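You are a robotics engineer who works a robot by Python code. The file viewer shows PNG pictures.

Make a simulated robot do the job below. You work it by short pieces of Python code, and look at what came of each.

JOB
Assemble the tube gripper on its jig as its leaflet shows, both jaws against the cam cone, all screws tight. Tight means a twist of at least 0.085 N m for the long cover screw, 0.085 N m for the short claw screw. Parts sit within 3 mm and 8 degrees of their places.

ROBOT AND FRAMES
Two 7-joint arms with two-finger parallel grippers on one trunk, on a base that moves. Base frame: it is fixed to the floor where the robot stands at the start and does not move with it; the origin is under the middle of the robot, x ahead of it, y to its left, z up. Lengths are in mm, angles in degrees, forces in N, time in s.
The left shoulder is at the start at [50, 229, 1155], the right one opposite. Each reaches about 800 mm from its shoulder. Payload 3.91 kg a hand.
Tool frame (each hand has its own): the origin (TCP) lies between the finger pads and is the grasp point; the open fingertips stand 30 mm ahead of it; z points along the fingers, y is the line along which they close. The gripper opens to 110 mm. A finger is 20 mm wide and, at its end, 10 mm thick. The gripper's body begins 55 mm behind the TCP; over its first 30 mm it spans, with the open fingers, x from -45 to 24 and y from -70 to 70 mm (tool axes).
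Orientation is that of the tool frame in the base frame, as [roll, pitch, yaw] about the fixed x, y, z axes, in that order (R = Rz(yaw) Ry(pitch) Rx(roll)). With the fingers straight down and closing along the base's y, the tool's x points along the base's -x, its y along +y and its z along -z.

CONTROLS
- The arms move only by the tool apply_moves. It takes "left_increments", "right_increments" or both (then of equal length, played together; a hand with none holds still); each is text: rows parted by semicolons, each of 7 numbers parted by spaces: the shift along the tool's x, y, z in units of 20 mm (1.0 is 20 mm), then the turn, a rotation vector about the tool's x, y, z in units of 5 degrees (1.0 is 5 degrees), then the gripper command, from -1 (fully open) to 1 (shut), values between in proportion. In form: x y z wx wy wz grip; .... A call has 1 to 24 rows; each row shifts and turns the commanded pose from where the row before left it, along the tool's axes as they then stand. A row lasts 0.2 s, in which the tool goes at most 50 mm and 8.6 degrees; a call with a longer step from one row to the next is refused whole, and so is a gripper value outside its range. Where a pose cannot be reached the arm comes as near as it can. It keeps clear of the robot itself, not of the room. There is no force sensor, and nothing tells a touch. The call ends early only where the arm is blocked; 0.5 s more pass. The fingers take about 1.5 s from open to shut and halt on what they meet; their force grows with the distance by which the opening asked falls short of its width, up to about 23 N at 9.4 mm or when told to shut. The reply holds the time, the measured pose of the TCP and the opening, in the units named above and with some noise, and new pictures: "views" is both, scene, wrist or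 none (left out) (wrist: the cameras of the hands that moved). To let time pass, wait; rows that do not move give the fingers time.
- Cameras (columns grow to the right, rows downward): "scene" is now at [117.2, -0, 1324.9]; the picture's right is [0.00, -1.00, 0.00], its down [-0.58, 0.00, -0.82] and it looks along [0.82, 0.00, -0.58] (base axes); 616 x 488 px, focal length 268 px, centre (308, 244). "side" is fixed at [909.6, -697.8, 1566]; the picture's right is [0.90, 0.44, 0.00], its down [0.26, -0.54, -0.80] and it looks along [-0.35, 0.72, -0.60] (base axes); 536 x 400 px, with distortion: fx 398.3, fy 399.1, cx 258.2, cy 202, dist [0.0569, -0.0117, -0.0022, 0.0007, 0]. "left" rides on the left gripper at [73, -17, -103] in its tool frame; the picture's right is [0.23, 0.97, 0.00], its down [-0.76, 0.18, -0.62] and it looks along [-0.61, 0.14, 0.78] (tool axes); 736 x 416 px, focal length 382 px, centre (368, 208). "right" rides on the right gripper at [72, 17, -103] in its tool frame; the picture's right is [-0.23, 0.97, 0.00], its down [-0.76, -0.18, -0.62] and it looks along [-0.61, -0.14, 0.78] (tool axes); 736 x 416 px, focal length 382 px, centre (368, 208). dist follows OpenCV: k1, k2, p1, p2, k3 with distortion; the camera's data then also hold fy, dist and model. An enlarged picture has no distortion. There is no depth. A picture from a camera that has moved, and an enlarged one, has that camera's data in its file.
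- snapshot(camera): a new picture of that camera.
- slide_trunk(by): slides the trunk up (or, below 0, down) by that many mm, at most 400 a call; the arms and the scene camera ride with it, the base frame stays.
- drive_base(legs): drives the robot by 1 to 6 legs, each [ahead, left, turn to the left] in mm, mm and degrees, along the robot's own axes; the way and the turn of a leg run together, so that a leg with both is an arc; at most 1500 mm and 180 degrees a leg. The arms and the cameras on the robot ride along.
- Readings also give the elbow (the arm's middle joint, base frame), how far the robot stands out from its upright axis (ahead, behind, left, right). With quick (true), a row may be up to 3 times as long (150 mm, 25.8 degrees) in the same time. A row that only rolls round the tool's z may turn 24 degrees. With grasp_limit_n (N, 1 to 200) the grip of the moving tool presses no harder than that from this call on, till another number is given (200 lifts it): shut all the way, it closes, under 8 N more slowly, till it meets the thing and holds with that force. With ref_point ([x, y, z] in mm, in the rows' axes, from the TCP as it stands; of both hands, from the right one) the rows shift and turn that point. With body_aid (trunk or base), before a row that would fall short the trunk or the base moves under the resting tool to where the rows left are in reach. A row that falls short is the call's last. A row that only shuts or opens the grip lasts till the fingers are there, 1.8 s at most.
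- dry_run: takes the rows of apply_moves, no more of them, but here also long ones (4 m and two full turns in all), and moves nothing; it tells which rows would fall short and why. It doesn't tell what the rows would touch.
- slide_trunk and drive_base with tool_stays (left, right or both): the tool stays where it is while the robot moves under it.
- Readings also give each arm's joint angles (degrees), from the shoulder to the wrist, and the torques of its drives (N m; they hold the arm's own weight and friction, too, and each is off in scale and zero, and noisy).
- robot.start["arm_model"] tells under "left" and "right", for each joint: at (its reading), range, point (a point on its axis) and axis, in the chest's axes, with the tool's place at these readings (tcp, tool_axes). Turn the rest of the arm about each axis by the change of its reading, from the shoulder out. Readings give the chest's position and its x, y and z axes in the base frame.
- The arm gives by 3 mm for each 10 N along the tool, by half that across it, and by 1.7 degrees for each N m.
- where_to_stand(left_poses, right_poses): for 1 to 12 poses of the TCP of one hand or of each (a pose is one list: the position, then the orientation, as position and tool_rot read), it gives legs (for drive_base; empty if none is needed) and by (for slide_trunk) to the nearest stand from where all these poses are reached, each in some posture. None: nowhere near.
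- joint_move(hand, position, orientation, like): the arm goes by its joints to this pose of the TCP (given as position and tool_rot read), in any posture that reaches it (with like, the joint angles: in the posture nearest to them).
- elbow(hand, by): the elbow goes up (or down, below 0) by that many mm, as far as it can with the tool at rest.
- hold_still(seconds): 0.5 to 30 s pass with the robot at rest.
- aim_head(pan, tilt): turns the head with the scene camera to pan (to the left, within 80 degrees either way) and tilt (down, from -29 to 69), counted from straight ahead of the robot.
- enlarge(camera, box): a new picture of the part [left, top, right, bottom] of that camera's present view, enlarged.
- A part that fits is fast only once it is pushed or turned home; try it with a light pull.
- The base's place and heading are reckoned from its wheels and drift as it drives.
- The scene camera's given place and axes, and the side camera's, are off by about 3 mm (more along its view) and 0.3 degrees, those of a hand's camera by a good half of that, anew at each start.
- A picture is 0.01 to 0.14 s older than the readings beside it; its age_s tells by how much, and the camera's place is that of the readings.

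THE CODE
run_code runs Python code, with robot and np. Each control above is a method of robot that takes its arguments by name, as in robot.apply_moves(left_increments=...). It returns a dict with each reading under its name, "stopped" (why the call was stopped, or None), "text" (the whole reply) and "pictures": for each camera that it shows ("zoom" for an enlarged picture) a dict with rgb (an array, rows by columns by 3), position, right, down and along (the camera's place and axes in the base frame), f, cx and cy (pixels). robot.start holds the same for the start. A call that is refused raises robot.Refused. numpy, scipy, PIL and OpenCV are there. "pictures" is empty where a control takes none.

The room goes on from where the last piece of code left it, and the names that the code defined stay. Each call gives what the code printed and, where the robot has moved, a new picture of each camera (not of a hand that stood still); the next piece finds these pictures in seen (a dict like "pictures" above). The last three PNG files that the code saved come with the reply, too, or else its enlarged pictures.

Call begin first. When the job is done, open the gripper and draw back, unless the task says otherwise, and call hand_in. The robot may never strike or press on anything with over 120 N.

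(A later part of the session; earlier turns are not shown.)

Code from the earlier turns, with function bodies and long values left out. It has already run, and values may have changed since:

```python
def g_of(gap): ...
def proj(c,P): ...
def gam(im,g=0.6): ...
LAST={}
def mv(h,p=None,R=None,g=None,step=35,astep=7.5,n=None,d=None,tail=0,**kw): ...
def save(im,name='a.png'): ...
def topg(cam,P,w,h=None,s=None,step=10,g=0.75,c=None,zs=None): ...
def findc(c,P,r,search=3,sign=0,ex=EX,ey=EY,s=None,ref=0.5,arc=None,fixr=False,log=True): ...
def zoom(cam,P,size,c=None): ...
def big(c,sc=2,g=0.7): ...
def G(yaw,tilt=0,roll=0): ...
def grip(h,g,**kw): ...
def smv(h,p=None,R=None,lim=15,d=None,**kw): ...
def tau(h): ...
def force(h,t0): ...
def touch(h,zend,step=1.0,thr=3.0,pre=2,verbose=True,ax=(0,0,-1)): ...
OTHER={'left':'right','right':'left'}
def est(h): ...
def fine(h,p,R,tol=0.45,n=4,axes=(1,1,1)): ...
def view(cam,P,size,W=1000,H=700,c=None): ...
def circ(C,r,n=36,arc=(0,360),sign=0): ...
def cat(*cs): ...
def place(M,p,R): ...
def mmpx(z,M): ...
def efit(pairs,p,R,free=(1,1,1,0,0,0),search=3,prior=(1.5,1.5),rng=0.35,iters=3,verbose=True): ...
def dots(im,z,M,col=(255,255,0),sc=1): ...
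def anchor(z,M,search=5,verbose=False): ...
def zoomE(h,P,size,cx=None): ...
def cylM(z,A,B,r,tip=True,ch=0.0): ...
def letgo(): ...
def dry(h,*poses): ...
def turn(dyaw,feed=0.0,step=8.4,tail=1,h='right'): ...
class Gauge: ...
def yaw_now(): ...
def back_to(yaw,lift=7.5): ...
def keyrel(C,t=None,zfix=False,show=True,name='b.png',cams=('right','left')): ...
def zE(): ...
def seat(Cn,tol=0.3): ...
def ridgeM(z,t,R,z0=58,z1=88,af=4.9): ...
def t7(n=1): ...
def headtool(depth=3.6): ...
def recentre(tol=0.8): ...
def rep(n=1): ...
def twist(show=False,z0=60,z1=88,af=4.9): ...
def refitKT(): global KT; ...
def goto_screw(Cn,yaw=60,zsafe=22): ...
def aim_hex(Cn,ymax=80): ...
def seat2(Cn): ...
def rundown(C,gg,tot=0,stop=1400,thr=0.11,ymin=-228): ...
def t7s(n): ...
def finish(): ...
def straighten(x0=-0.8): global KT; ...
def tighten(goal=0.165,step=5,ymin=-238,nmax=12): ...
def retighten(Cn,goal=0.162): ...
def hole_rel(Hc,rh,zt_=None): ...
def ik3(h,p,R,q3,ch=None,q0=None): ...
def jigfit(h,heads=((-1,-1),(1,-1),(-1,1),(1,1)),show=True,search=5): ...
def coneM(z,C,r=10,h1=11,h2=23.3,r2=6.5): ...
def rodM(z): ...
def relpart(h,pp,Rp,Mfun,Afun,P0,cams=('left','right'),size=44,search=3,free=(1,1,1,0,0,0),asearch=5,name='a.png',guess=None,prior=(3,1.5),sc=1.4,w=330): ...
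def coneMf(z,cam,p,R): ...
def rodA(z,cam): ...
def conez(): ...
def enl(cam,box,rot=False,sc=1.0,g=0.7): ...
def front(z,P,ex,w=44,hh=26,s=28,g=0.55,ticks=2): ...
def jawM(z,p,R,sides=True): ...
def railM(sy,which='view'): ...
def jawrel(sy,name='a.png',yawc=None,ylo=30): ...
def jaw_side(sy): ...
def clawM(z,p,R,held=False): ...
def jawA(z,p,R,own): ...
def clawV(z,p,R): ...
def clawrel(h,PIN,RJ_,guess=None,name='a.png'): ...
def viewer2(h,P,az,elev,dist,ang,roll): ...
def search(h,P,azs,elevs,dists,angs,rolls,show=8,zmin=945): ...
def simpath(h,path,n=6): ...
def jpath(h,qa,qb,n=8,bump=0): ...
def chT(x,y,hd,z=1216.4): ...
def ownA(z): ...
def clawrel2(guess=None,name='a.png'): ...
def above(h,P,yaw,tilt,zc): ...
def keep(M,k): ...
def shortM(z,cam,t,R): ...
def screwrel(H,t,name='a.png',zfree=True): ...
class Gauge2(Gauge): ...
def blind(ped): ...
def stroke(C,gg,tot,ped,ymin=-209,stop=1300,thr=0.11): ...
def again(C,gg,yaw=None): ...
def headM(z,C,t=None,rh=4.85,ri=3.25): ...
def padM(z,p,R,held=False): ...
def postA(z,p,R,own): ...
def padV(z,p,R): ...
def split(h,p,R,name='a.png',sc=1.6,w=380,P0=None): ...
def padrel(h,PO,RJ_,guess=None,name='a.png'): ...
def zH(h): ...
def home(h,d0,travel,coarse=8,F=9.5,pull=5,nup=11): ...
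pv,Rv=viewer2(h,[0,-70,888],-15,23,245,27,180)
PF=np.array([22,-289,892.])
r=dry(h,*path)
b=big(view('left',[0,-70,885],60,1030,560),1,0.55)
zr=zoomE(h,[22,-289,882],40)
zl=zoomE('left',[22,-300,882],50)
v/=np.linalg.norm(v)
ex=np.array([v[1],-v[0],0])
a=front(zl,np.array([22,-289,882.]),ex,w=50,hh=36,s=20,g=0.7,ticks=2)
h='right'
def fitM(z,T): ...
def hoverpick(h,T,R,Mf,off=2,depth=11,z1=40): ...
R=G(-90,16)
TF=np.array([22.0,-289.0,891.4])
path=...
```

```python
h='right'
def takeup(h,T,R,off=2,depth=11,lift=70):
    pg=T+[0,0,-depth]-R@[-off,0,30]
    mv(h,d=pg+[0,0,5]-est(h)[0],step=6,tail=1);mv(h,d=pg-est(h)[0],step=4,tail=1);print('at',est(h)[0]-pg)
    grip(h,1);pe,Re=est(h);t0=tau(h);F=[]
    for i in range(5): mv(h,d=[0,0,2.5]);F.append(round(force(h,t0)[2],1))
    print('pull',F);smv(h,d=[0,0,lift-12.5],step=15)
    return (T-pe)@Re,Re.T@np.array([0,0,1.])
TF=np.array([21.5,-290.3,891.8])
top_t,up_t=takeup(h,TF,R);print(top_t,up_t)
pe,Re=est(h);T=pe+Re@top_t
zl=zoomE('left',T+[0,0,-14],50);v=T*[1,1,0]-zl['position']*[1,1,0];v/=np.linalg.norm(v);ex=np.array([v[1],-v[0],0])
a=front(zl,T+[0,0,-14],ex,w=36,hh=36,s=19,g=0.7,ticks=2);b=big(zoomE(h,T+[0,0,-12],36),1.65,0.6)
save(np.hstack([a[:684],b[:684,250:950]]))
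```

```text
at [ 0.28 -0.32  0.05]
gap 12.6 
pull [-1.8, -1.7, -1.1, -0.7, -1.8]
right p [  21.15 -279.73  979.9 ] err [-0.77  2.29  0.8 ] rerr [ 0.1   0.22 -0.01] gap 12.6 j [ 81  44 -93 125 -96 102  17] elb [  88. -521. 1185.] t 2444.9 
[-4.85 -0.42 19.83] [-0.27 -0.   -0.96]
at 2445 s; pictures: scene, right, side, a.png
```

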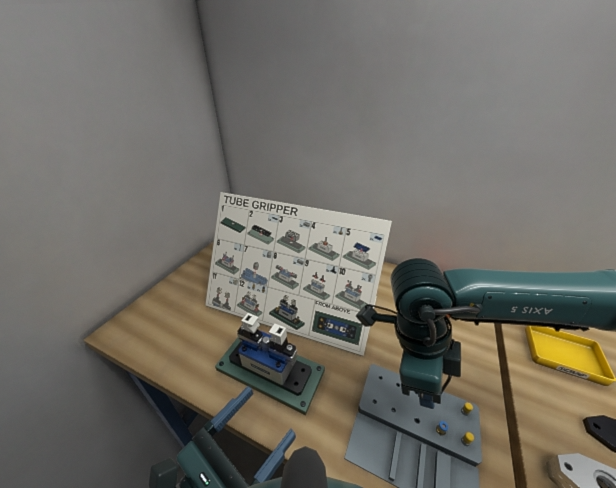

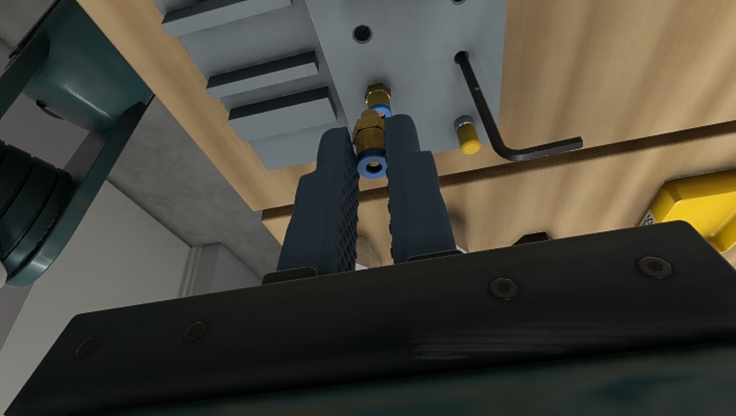

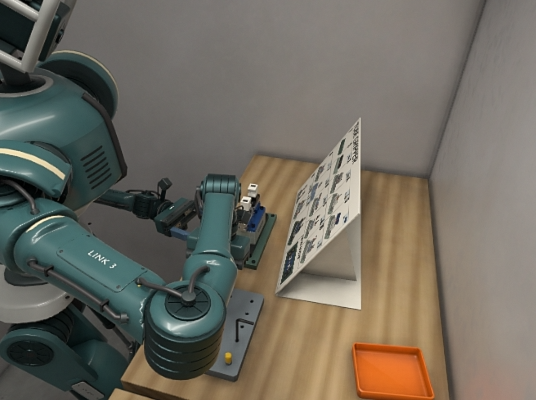

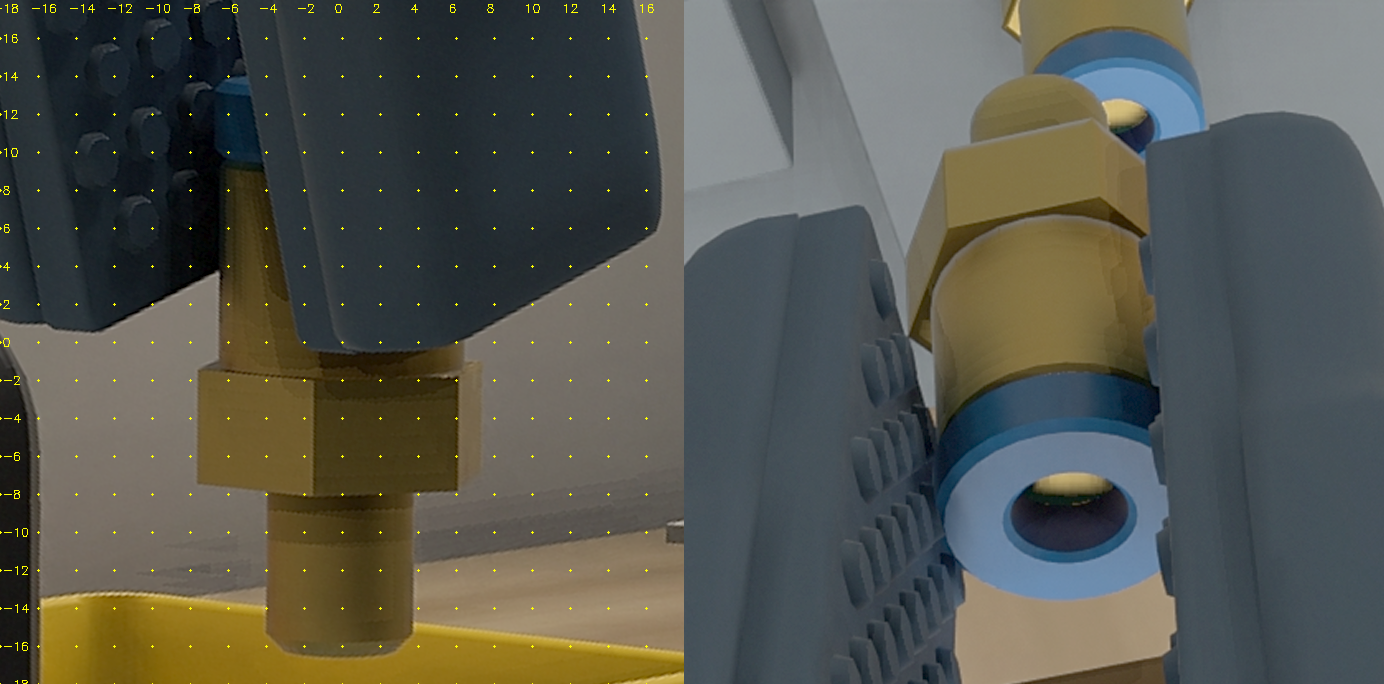

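```python
h='right'
tip_t=top_t-up_t*29.8
def stubrel(h,H,t,rh,rs,L=7.5,cams=None,name='a.png',asearch=3):
    prs=[];As=[];txt=''
    for cam in cams or (h,OTHER[h]):
        z=zoomE(cam,H+[0,0,5],36) if cam in ('left','right') else zoom(cam,H+[0,0,5],36)
        A=circ(H,rh,60);M=cylM(z,t+[0,0,L],t+[0,0,0.9],rs,tip=True)
        uv=proj(z,A[0]);a=proj(z,t);b=proj(z,t+[0,0,30]);d=b-a;s=np.clip((uv-a)@d/(d@d),0,1);A=keep(A,np.linalg.norm(uv-a-s[:,None]*d,axis=1)*mmpx(z,A)>(rs+0.8 if t[2]-H[2]<8 else 0))
        z=anchor(z,A,search=asearch);txt+=' %s q %.2f'%(np.round(z['shift'],1),z['q']);prs.append((z,(M[0]-t,M[1])));As.append(A)
    p,_=efit(prs,t,np.eye(3),search=2.5,prior=(2,1),verbose=False);print('tip-H',np.round(p-H,2),'q %.2f'%LAST['q'],txt);ims=[]
    for (z,M),A in zip(prs,As):
        sc=666/z['rgb'].shape[0];im=big(z,sc,0.55);dots(im,z,place(M,p,np.eye(3)),sc=sc);dots(im,z,A,(255,0,0),sc=sc);u=int(np.clip(proj(z,H)[0]*sc,330,im.shape[1]-330));ims.append(im[:660,u-330:u+330])
    save(np.hstack(ims),name);return p
R=G(90,16);HP=np.array([14.4,-70.4,879.5])
def at(t,R): return np.array(t,float)-R@tip_t
path=[([25,-210,1000],G(0,16)),(at([15,-150,935],R),R),(at([15,-110,897],R),R),(at(HP+[0,-6,15],R),R),(at(HP+[0,0,-9],R),R)]
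simpath(h,path);r=dry(h,*path)
if r['text'].startswith('every'):
    for p,R_ in path[:4]: smv(h,p,R_,step=20)
    zl=zoomE('left',HP,40);print(findc(zl,HP,4.85,search=4,sign=-1),findc(zl,HP+[-30,0,0],4.85,search=4,sign=-1))
    zr=zoomE(h,HP+[-10,0,0],40);print(findc(zr,HP,4.85,search=4,sign=0),findc(zr,HP+[-30,0,0],4.85,search=4,sign=0))
    save(np.vstack([big(zr,1.3,0.55),big(zl,1.3,0.55)]))
```

```text
[  25 -210 1000] [  89.   36.  -98.  130. -110.   92.  -60.] 0.0 {'leaf': (125, 'fing'), 'wallL': (571, 'cam'), 'wallB': (312, 'upper'), 'other': (143, 'cam/fing')} 950 elb [ 100. -480. 1216.]
[  15. -160.  983.] [  90.   39. -102.  124. -102.   65. -158.] 0.0 {'leaf': (115, 'fing'), 'wallL': (570, 'back'), 'wallB': (313, 'upper'), 'other': (105, 'fing/fing')} 950 elb [  97. -497. 1218.]
[  15. -120.  945.] [  86.   31. -104.  115. -107.   63. -157.] 0.0 {'leaf': (95, 'fing'), 'wallL': (530, 'back'), 'wallB': (311, 'upper'), 'other': (90, 'fing/fing')} 912 elb [ 101. -452. 1196.]
[ 14. -87. 942.] [  85.   25. -103.  109. -106.   63. -157.] 0.0 {'leaf': (92, 'fing'), 'wallL': (497, 'back'), 'wallB': (311, 'upper'), 'other': (86, 'fing/fing')} 910 elb [ 100. -419. 1192.]
[ 14. -81. 918.] [  83.   23. -104.  106. -108.   61. -157.] 0.0 {'leaf': (80, 'fing'), 'wallL': (491, 'back'), 'wallB': (312, 'upper'), 'other': (75, 'body/fing')} 886 elb [  98. -411. 1179.]
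every row is in reach
right p [  23.86 -207.42  999.  ] err [-1.14  2.58 -1.  ] rerr [-0.    0.1   0.15] gap 12.6 j [  88   36  -97  130 -111   92  -60] elb [  99. -477. 1212.] t 2447.8 
right p [  13.45 -158.19  984.  ] err [-1.14  1.98  1.47] rerr [-0.1   0.1  -0.02] gap 12.6 j [  90   39 -102  124 -103   65 -158] elb [  97. -491. 1222.] t 2450.7 
right p [  15.2  -117.39  943.5 ] err [ 0.62  2.78 -1.03] rerr [-0.1   0.1  -0.02] gap 12.6 j [  85   31 -104  115 -107   62 -157] elb [ 101. -448. 1196.] t 2451.8 
right p [ 13.21 -83.3  940.4 ] err [-0.78  3.26 -1.63] rerr [-0.1   0.1  -0.02] gap 12.6 j [  84   24 -103  109 -106   63 -157] elb [ 102. -418. 1190.] t 2452.8 
(array([ 15.09, -70.72, 879.5 ]), 4.827243294589392, 0.8222222222222222) (array([-15.  , -70.58, 879.5 ]), 4.843825984267569, 0.7111111111111111)
(array([ 14.34, -68.51, 879.5 ]), 4.899260980015673, 0.6555555555555556) (array([-15.9 , -68.34, 879.5 ]), 4.904720538341247, 0.8666666666666667)
at 2453 s; pictures: scene, right, side, a.png
```

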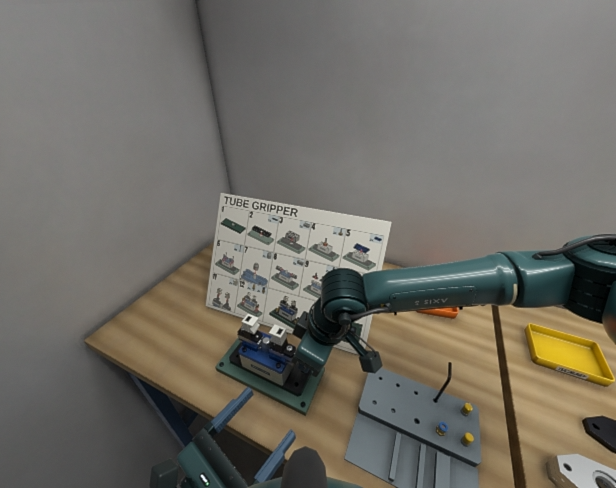

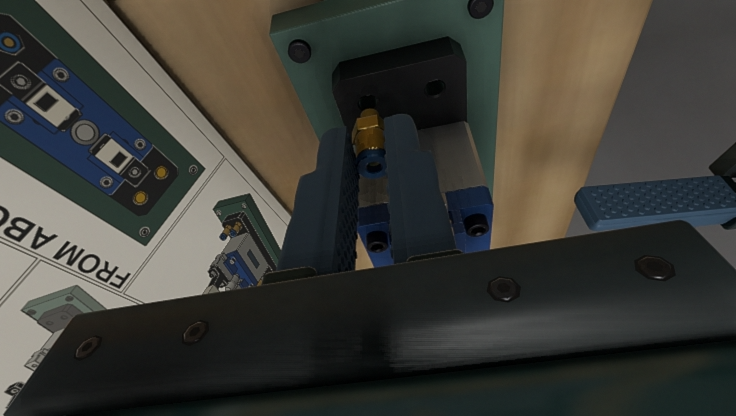

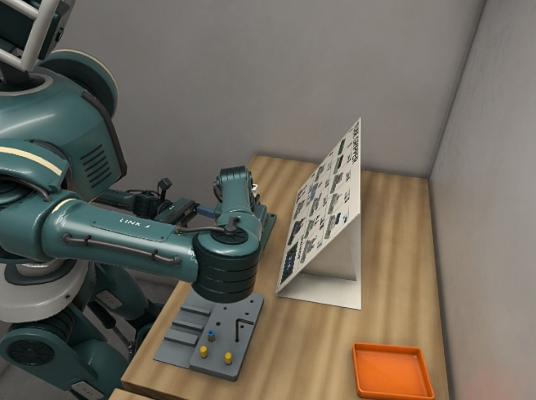

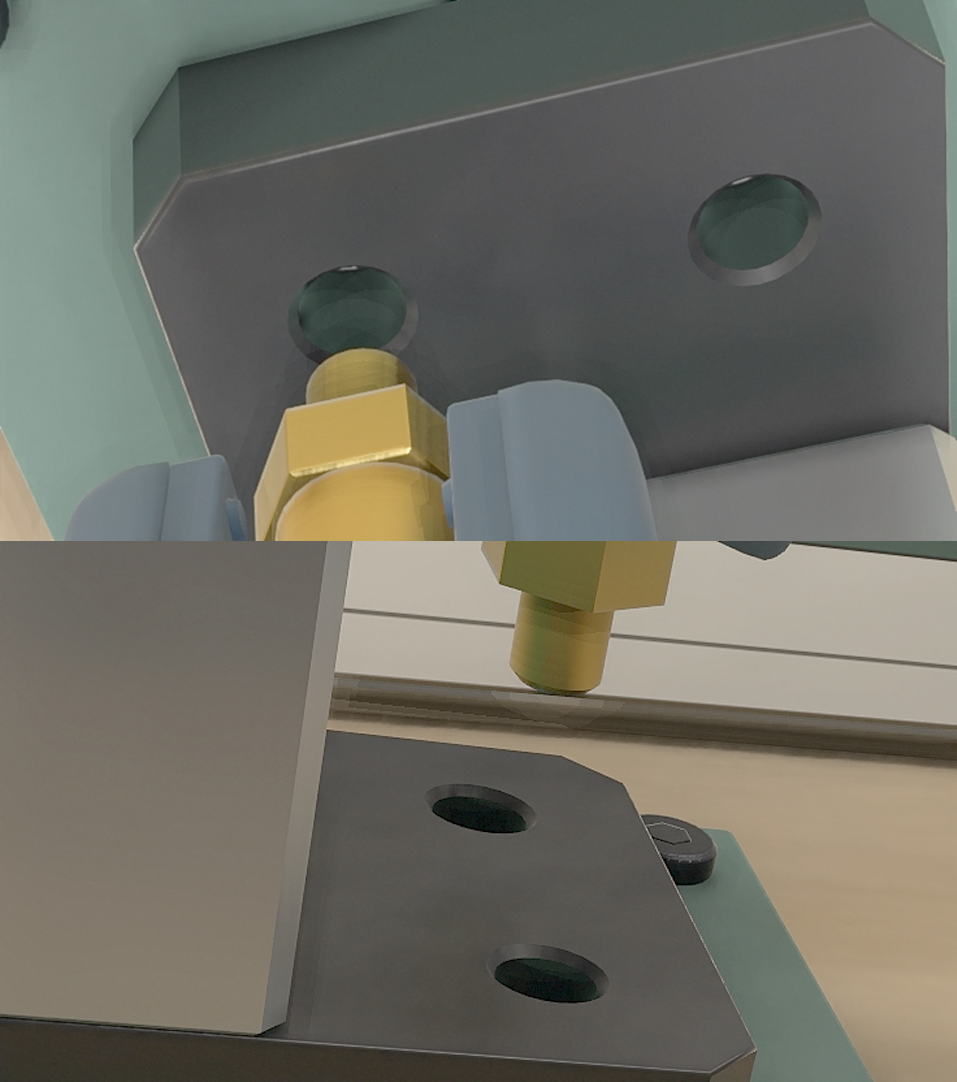

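```python
h='right'
HP=np.array([14.5,-70.5,879.5]);HP2=HP+[-30.15,0.16,0]
z=zoomE(h,HP+[-12,0,0],60);z=anchor(z,cat(circ(HP,4.87,40,arc=(160,380)),circ(HP2,4.87,60)),search=4);print(z['shift'],z['q'])
im=topg(h,HP+[-15,-3,0],70,36,14,2,0.55,c=z) if False else topg(h,HP+[-15,-3,0],40,70,14,2,0.55,c=z)
save(im,'b.png');save(big(view('scene',[0,-55,985],110,900,700),1,0.7),'c.png')
pe,Re=est(h);p=stubrel(h,HP,pe+Re@tip_t+z['shift']*[1,1,0],4.85,3.85)
```

```text
[ 0.21 -1.63 -0.46] 0.91
tip-H [-0.81 -4.07 11.91] q 0.53  [ 0.3 -0.7 -1.6] q 0.78 [-1.5  0.5  0.4] q 0.92
at 2453 s; pictures: b.png, c.png, a.png
```

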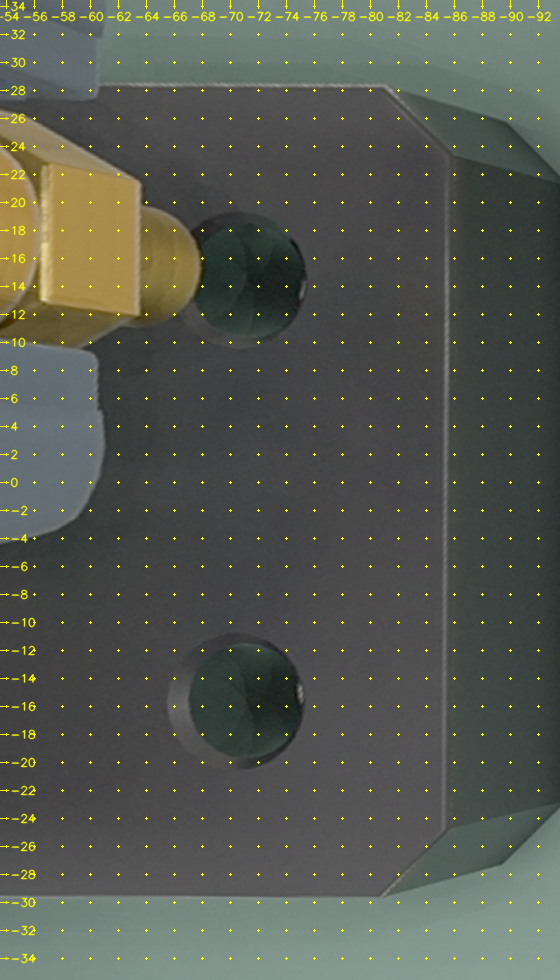

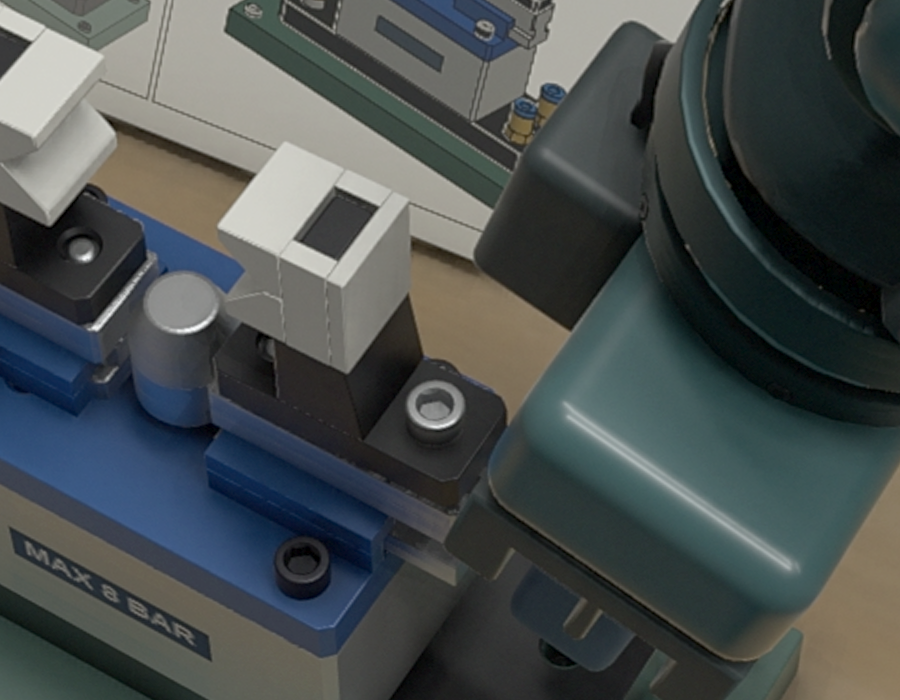

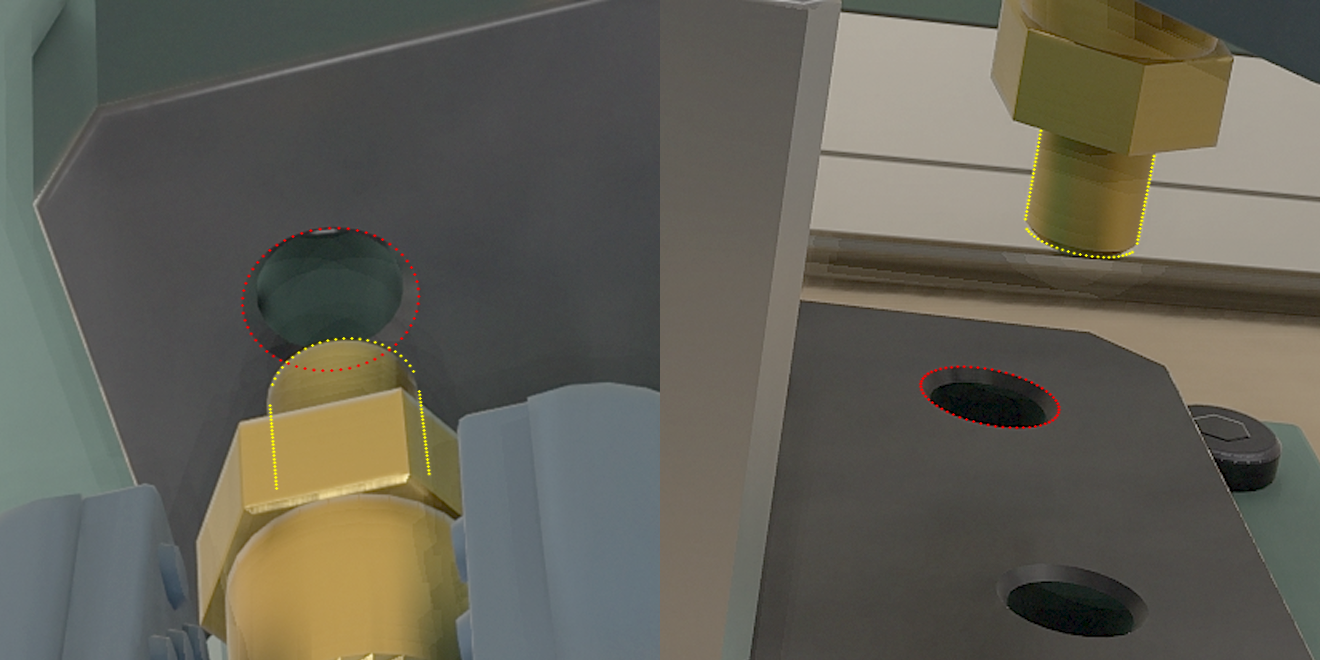

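```python
h='right'
e=np.array([0.8,3.9,-8.0]);mv(h,d=e,step=4,tail=1);p=stubrel(h,HP,p+e,4.85,3.85,L=4)
e=(HP-p)*[0.8,0.8,0]+[0,0,-(p[2]-HP[2]-1.8)];mv(h,d=e,tail=1);p=stubrel(h,HP,p+e,4.85,3.85,L=4)
e=(HP-p)*[0.6,0.6,0]
if np.abs(e).max()>0.3: mv(h,d=e,tail=1);p=stubrel(h,HP,p+e,4.85,3.85,L=4)
z0=zH(h);hit=touch(h,p[2]-HP[2]+4,step=0.8,thr=3.0);d0=p[2]-HP[2]+zH(h)-z0;print('tip vs plate',d0)
save(np.vstack([big(zoomE(c,HP+[0,0,4],36),1.3,0.55) for c in ('right','left')]),'b.png')
```

```text
tip-H [-1.21 -0.33  5.18] q 0.65  [ 0.3 -0.4 -1.6] q 0.75 [-1.2  0.4  0.3] q 0.74
tip-H [0.61 0.66 2.13] q 0.62  [-0.1 -0.2 -1.9] q 0.66 [0.2 0.9 0.4] q 0.27
tip-H [-0.31  0.04  1.19] q 0.44  [-0.2 -1.3 -0.6] q 0.72 [-2.2  0.6  0.7] q 0.62
touch False cmd [ 15.39 -82.8  925.05] fk [ 14.79 -80.57 924.18] F [ 1.5  0.9  1.3  1.4  1.5  1.5 -0.3]
tip vs plate -5.143029437326732
at 2458 s; pictures: scene, right, side, a.png, b.png
```

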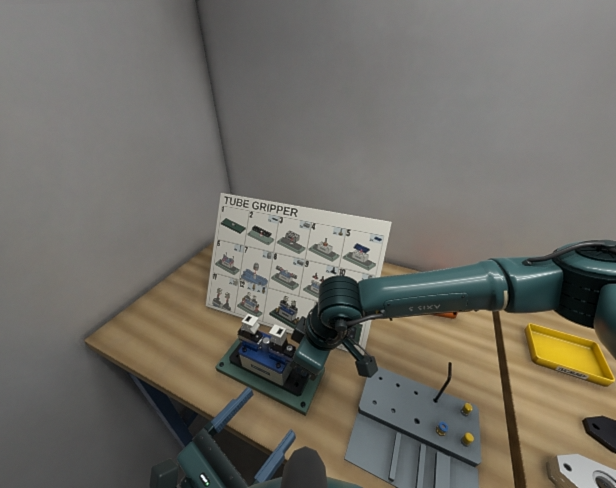

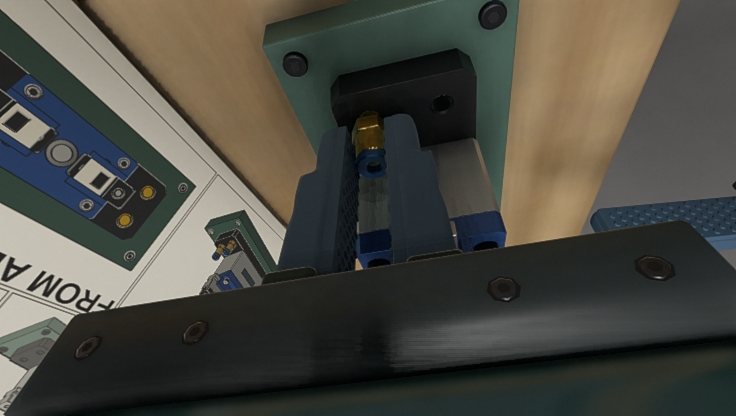

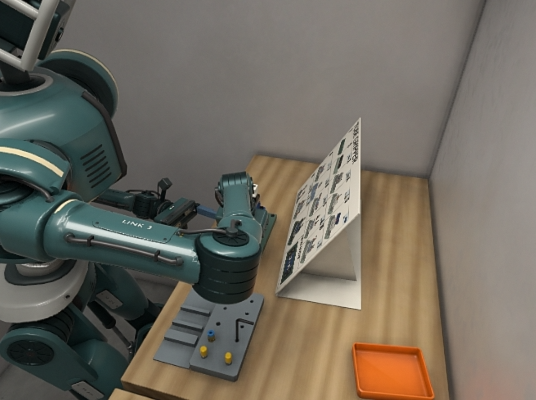

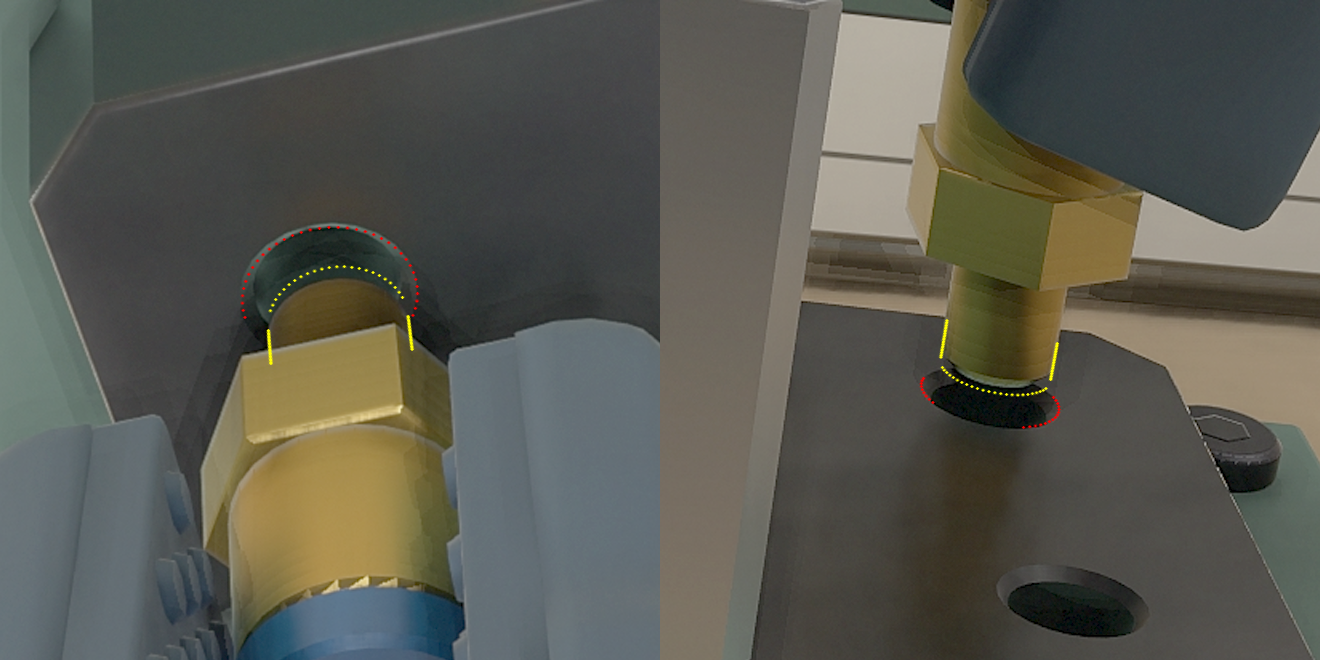

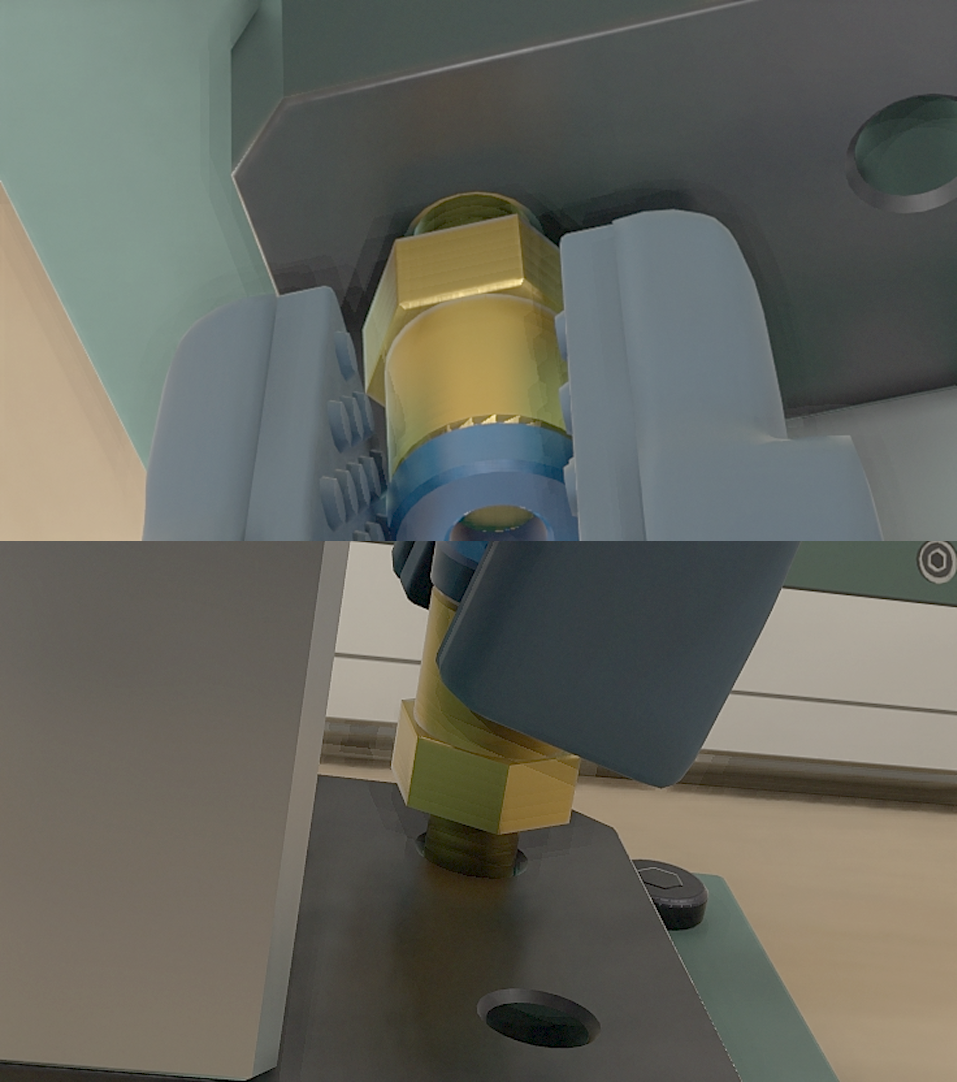

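```python
h='right'
t0=home(h,-4.2,16,coarse=0)
save(np.vstack([big(zoomE(c,HP+[0,0,6],36),1.3,0.55) for c in ('right','left')]),'b.png')
```

```text
down [(-5.7, 1.2), (-5.6, 0.4), (-6.7, 1.5), (-7.3, 2.2), (-7.5, 0.2), (-8.8, 1.5), (-8.9, 1.0), (-9.2, 1.6), (-9.1, 6.0), (-9.1, 8.2), (-9.0, 11.6)] [-2.3 -4.5 11.6]
up [(-9.1, 5.2), (-9.1, 3.8), (-9.1, 0.4), (-8.9, -0.8), (-8.9, -0.1), (-8.5, -3.9), (-8.6, -5.6)]
at 2466 s; pictures: scene, right, side, b.png
```

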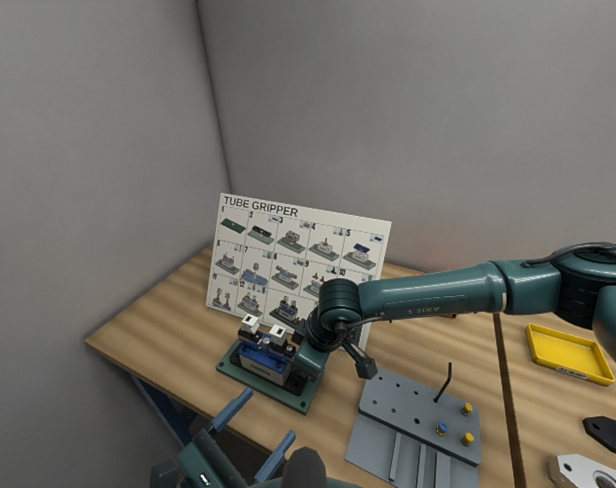

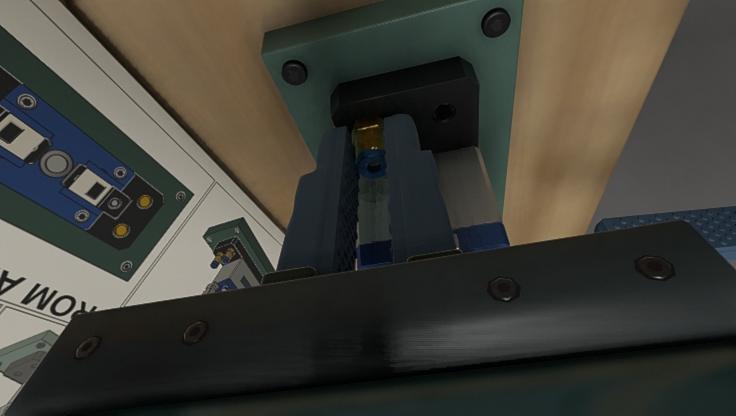

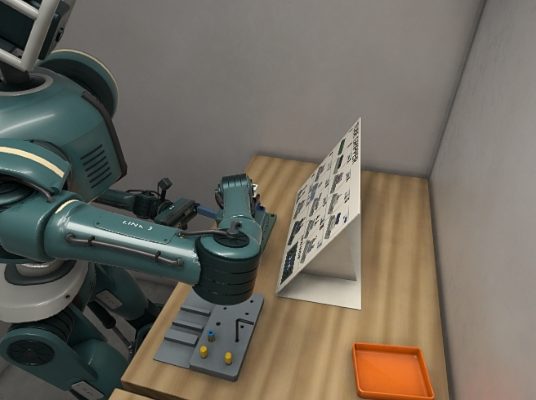

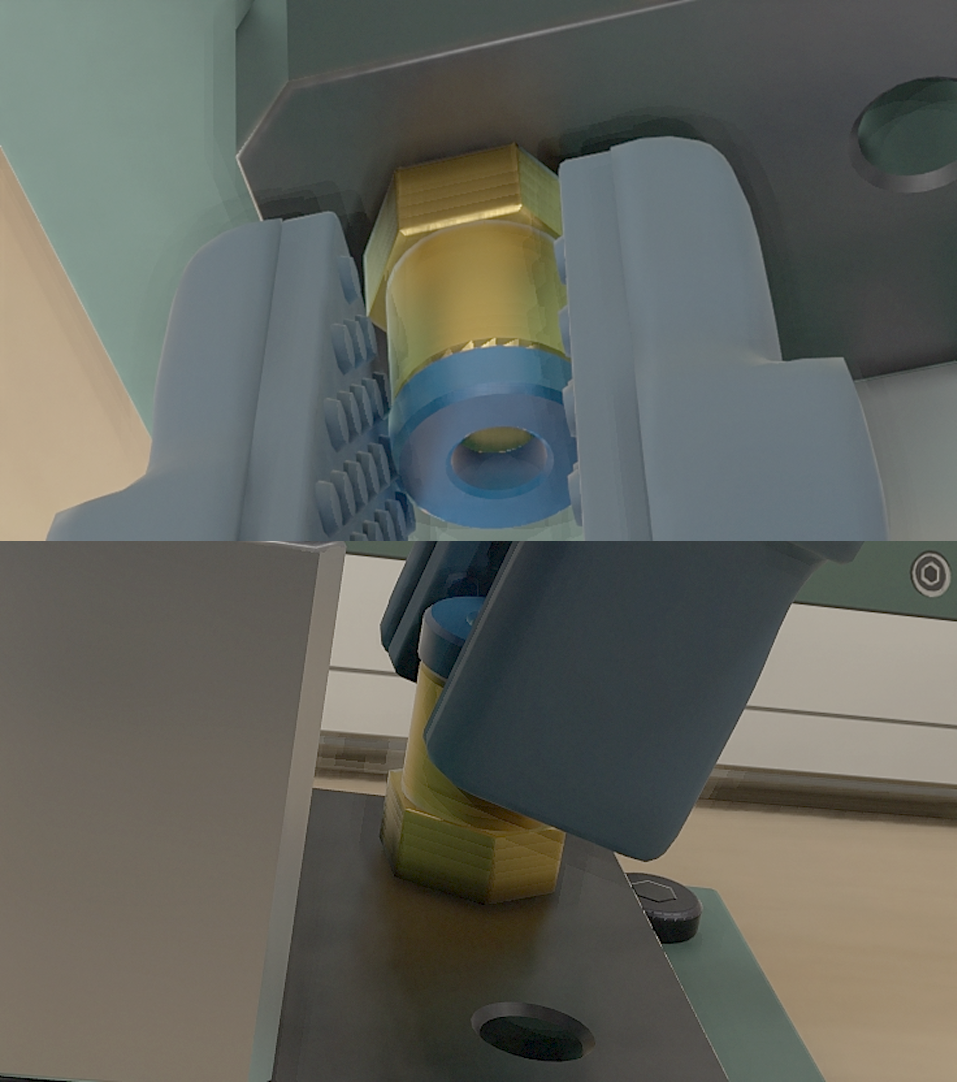

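```python
h='right'
box=[270,100,400,175]
a=robot.enlarge(camera='left',box=box)['pictures']['zoom']['rgb']
mv(h,d=[0,0,-3.2],step=1.1,tail=1);print(force(h,t0))
b=robot.enlarge(camera='left',box=box)['pictures']['zoom']['rgb']
d=np.clip(np.abs(a.astype(int)-b.astype(int))*6,0,255).astype(np.uint8)
save(np.vstack([np.hstack([gam(a,0.55),gam(b,0.55)]),np.hstack([d,d*0])]))
```

```text
[-0.02 -1.54  2.46]
at 2467 s; pictures: scene, side, a.png
```

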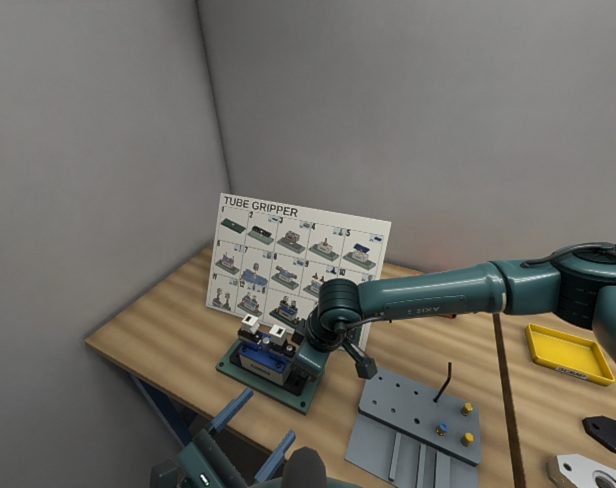

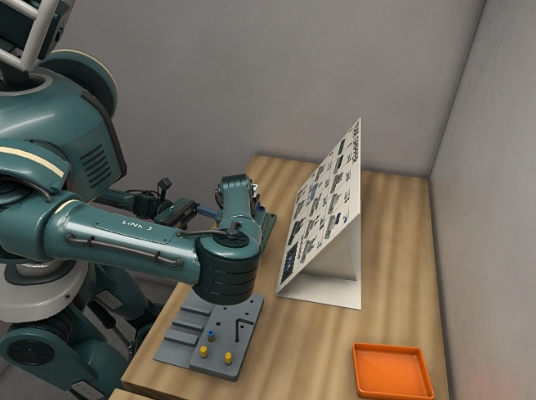

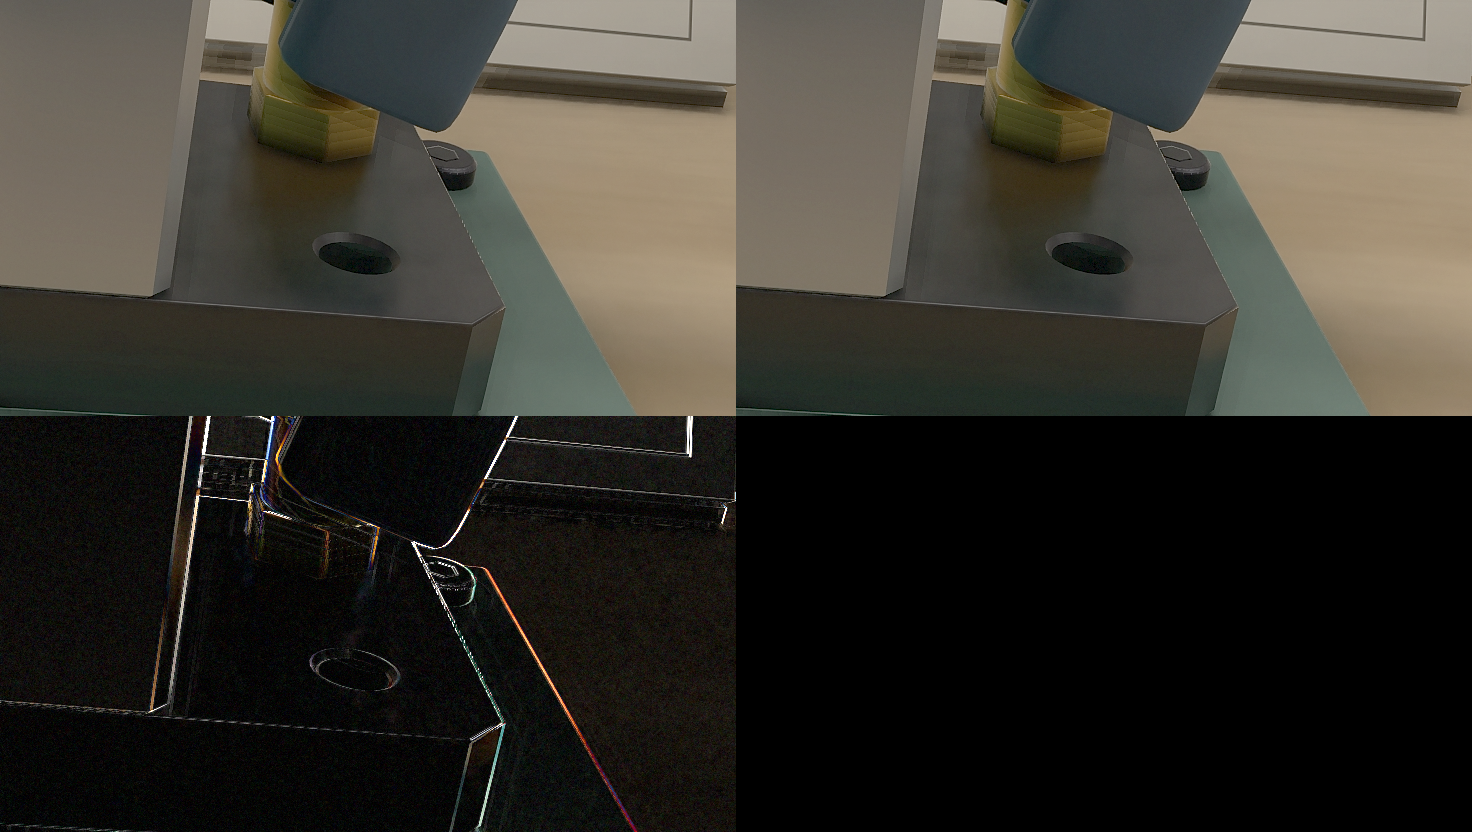

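```python
h='right';R=G(90,16)
mv(h,d=[0,0,0.6]);grip(h,g_of(22));mv(h,d=-R[:,2]*22,step=8);smv(h,d=[0,-50,30],step=20)
smv(h,[25,-210,1010],G(0,16),step=25);smv(h,[22,-290,1010],G(-80,16),step=25)
R=G(-90,16);TF=np.array([21.7,-327.8,891.6])
T2=hoverpick(h,TF,R,fitM,z1=55)
```

```text
gap 22.1 
right p [  14.28 -136.77  970.4 ] err [-1.11  2.09  0.  ] rerr [ 0.1  -0.1  -0.18] gap 22.1 j [  88   35 -102  120 -104   65 -157] elb [  98. -473. 1210.] t 2470.1 
right p [  24.53 -209.64 1008.9 ] err [-0.47  0.36 -1.1 ] rerr [ 0.1   0.1  -0.22] gap 22.1 j [  90   36  -97  130 -109   92  -60] elb [ 101. -481. 1221.] t 2473.0 
right p [  21.62 -287.29 1009.2 ] err [-0.38  2.71 -0.8 ] rerr [ 0.23 -0.16 -0.2 ] gap 22.1 j [ 90  45 -95 129 -91 101   9] elb [  91. -526. 1217.] t 2475.5 
right p [  19.38 -315.98  962.4 ] err [-2.32  1.63 -1.49] rerr [ 0.1   0.1  -0.08] gap 22.1 j [  84   51 -100  130  -98   97   15] elb [  80. -555. 1195.] t 2476.6 
fine right err [ 0.31  0.19 -0.02] [0.08 0.2  0.03]
efit [  21.56 -328.33  891.6 ] [0. 0. 0.] q 0.59
at 2478 s; pictures: scene, right, side, a.png
```

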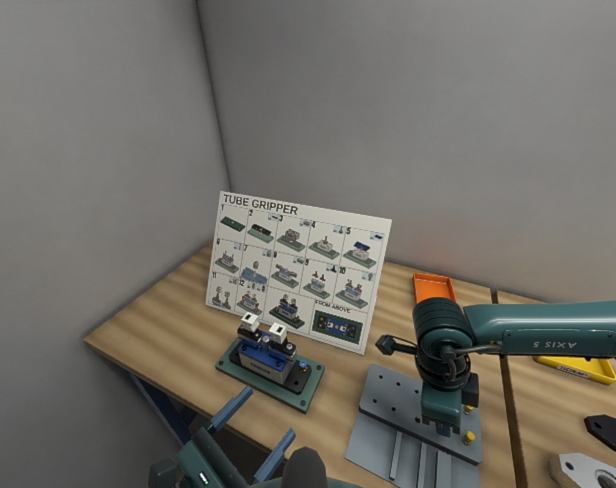

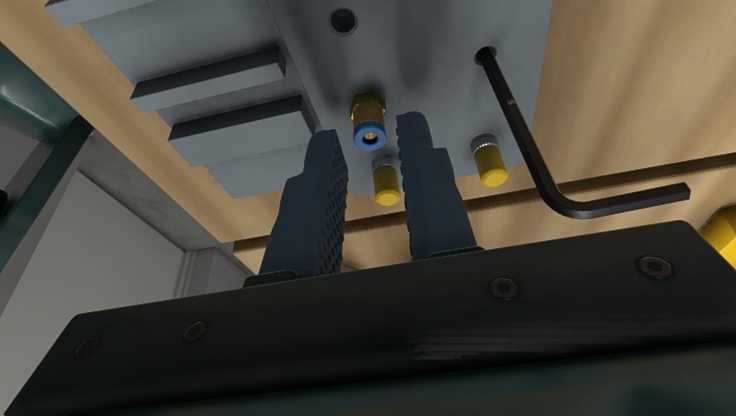

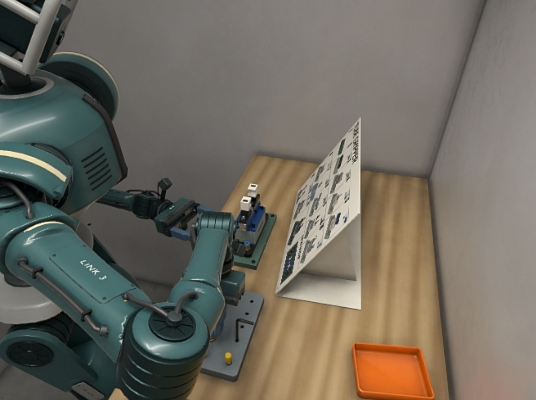

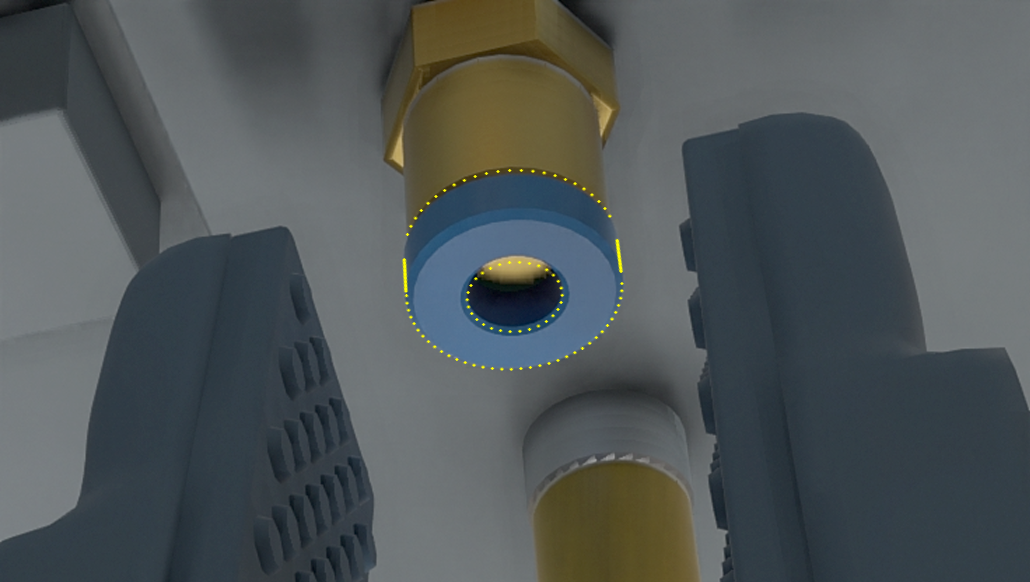

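```python
h='right'
TF=T2+[0,0.5,0.2]
top_t,up_t=takeup(h,TF,R,lift=90);print(top_t,up_t);tip_t=top_t-up_t*29.8
R=G(90,16)
path=[([25,-260,1010],G(-60,16)),([25,-210,1005],G(0,16)),(at([-10,-150,935],R),R),(at([-15.6,-110,897],R),R),(at(HP2+[0,-5,14],R),R)]
simpath(h,path+[(at(HP2+[0,0,-9],R),R)]);r=dry(h,*path)
if r['text'].startswith('every'):
    for p,R_ in path: smv(h,p,R_,step=20)
    pe,Re=est(h);p=stubrel(h,HP2,pe+Re@tip_t+[0.2,-1.6,-0.5],4.85,3.85,L=4)
```

```text
at [0.33 0.21 0.17]
gap 12.8 
pull [-2.0, -0.4, -2.1, -2.4, -0.3]
right p [  20.66 -318.2   998.6 ] err [-1.3   0.83 -0.53] rerr [ 0.02  0.28 -0.11] gap 12.8 j [ 89  52 -98 131 -92 100  15] elb [  79. -562. 1212.] t 2485.9 
[-5.2  -0.25 19.62] [-0.28 -0.   -0.96]
[  25 -260 1010] [ 91.  39. -97. 127. -95. 100.  -7.] 0.0 {'leaf': (149, 'fing'), 'wallL': (573, 'cam'), 'wallB': (315, 'upper'), 'other': (174, 'cam/fing')} 969 elb [  97. -497. 1223.]
[  25 -210 1005] [  93.   36. -100.  130. -107.   90.  -60.] 0.0 {'leaf': (127, 'fing'), 'wallL': (573, 'cam'), 'wallB': (312, 'upper'), 'other': (156, 'fing/fing')} 973 elb [ 100. -479. 1231.]
[ -10. -160.  982.] [  93.   37. -105.  128. -103.   64. -152.] 0.0 {'leaf': (129, 'fing'), 'wallL': (571, 'back'), 'wallB': (313, 'upper'), 'other': (85, 'fing/fing')} 950 elb [  99. -486. 1229.]
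[ -16. -120.  944.] [  88.   28. -107.  120. -109.   62. -149.] 0.0 {'leaf': (121, 'fing'), 'wallL': (531, 'back'), 'wallB': (310, 'upper'), 'other': (60, 'fing/fing')} 912 elb [ 102. -438. 1205.]
[-16. -86. 941.] [  87.   22. -106.  113. -107.   62. -150.] 0.0 {'leaf': (117, 'fing'), 'wallL': (496, 'back'), 'wallB': (310, 'upper'), 'other': (60, 'fing/fing')} 909 elb [ 100. -405. 1200.]
[-16. -81. 918.] [  85.   21. -107.  111. -110.   60. -150.] 0.0 {'leaf': (107, 'fing'), 'wallL': (491, 'back'), 'wallB': (312, 'upper'), 'other': (54, 'body/fing')} 886 elb [  98. -398. 1187.]
every row is in reach
right p [  23.37 -257.82 1008.9 ] err [-1.63  2.18 -1.1 ] rerr [-0.17 -0.1   0.05] gap 12.8 j [ 91  39 -96 127 -95 101  -7] elb [  98. -495. 1224.] t 2487.2 
right p [  24.38 -207.29 1004.5 ] err [-0.62  2.71 -0.5 ] rerr [-0.19  0.   -0.21] gap 12.8 j [  94   36 -101  130 -107   90  -60] elb [ 100. -477. 1231.] t 2489.4 
right p [ -10.75 -158.96  982.1 ] err [-0.56  1.44 -0.13] rerr [0.3  0.19 0.2 ] gap 12.8 j [  93   37 -104  128 -103   64 -152] elb [  98. -483. 1224.] t 2492.3 
right p [ -16.46 -118.74  945.1 ] err [-0.68  1.66  0.87] rerr [0.3  0.1  0.08] gap 12.8 j [  88   28 -106  120 -108   62 -149] elb [ 104. -439. 1203.] t 2493.3 
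right p [-16.7 -83.1 939.9] err [-0.87  2.64 -0.83] rerr [0.2  0.19 0.2 ] gap 12.8 j [  87   22 -105  113 -107   62 -150] elb [ 101. -406. 1198.] t 2494.1 
tip-H [-0.64 -2.5  11.8 ] q 0.72  [ 0.3 -0.1 -1.2] q 0.75 [-0.1  0.6 -0.6] q 0.97
at 2494 s; pictures: scene, right, side, a.png
```

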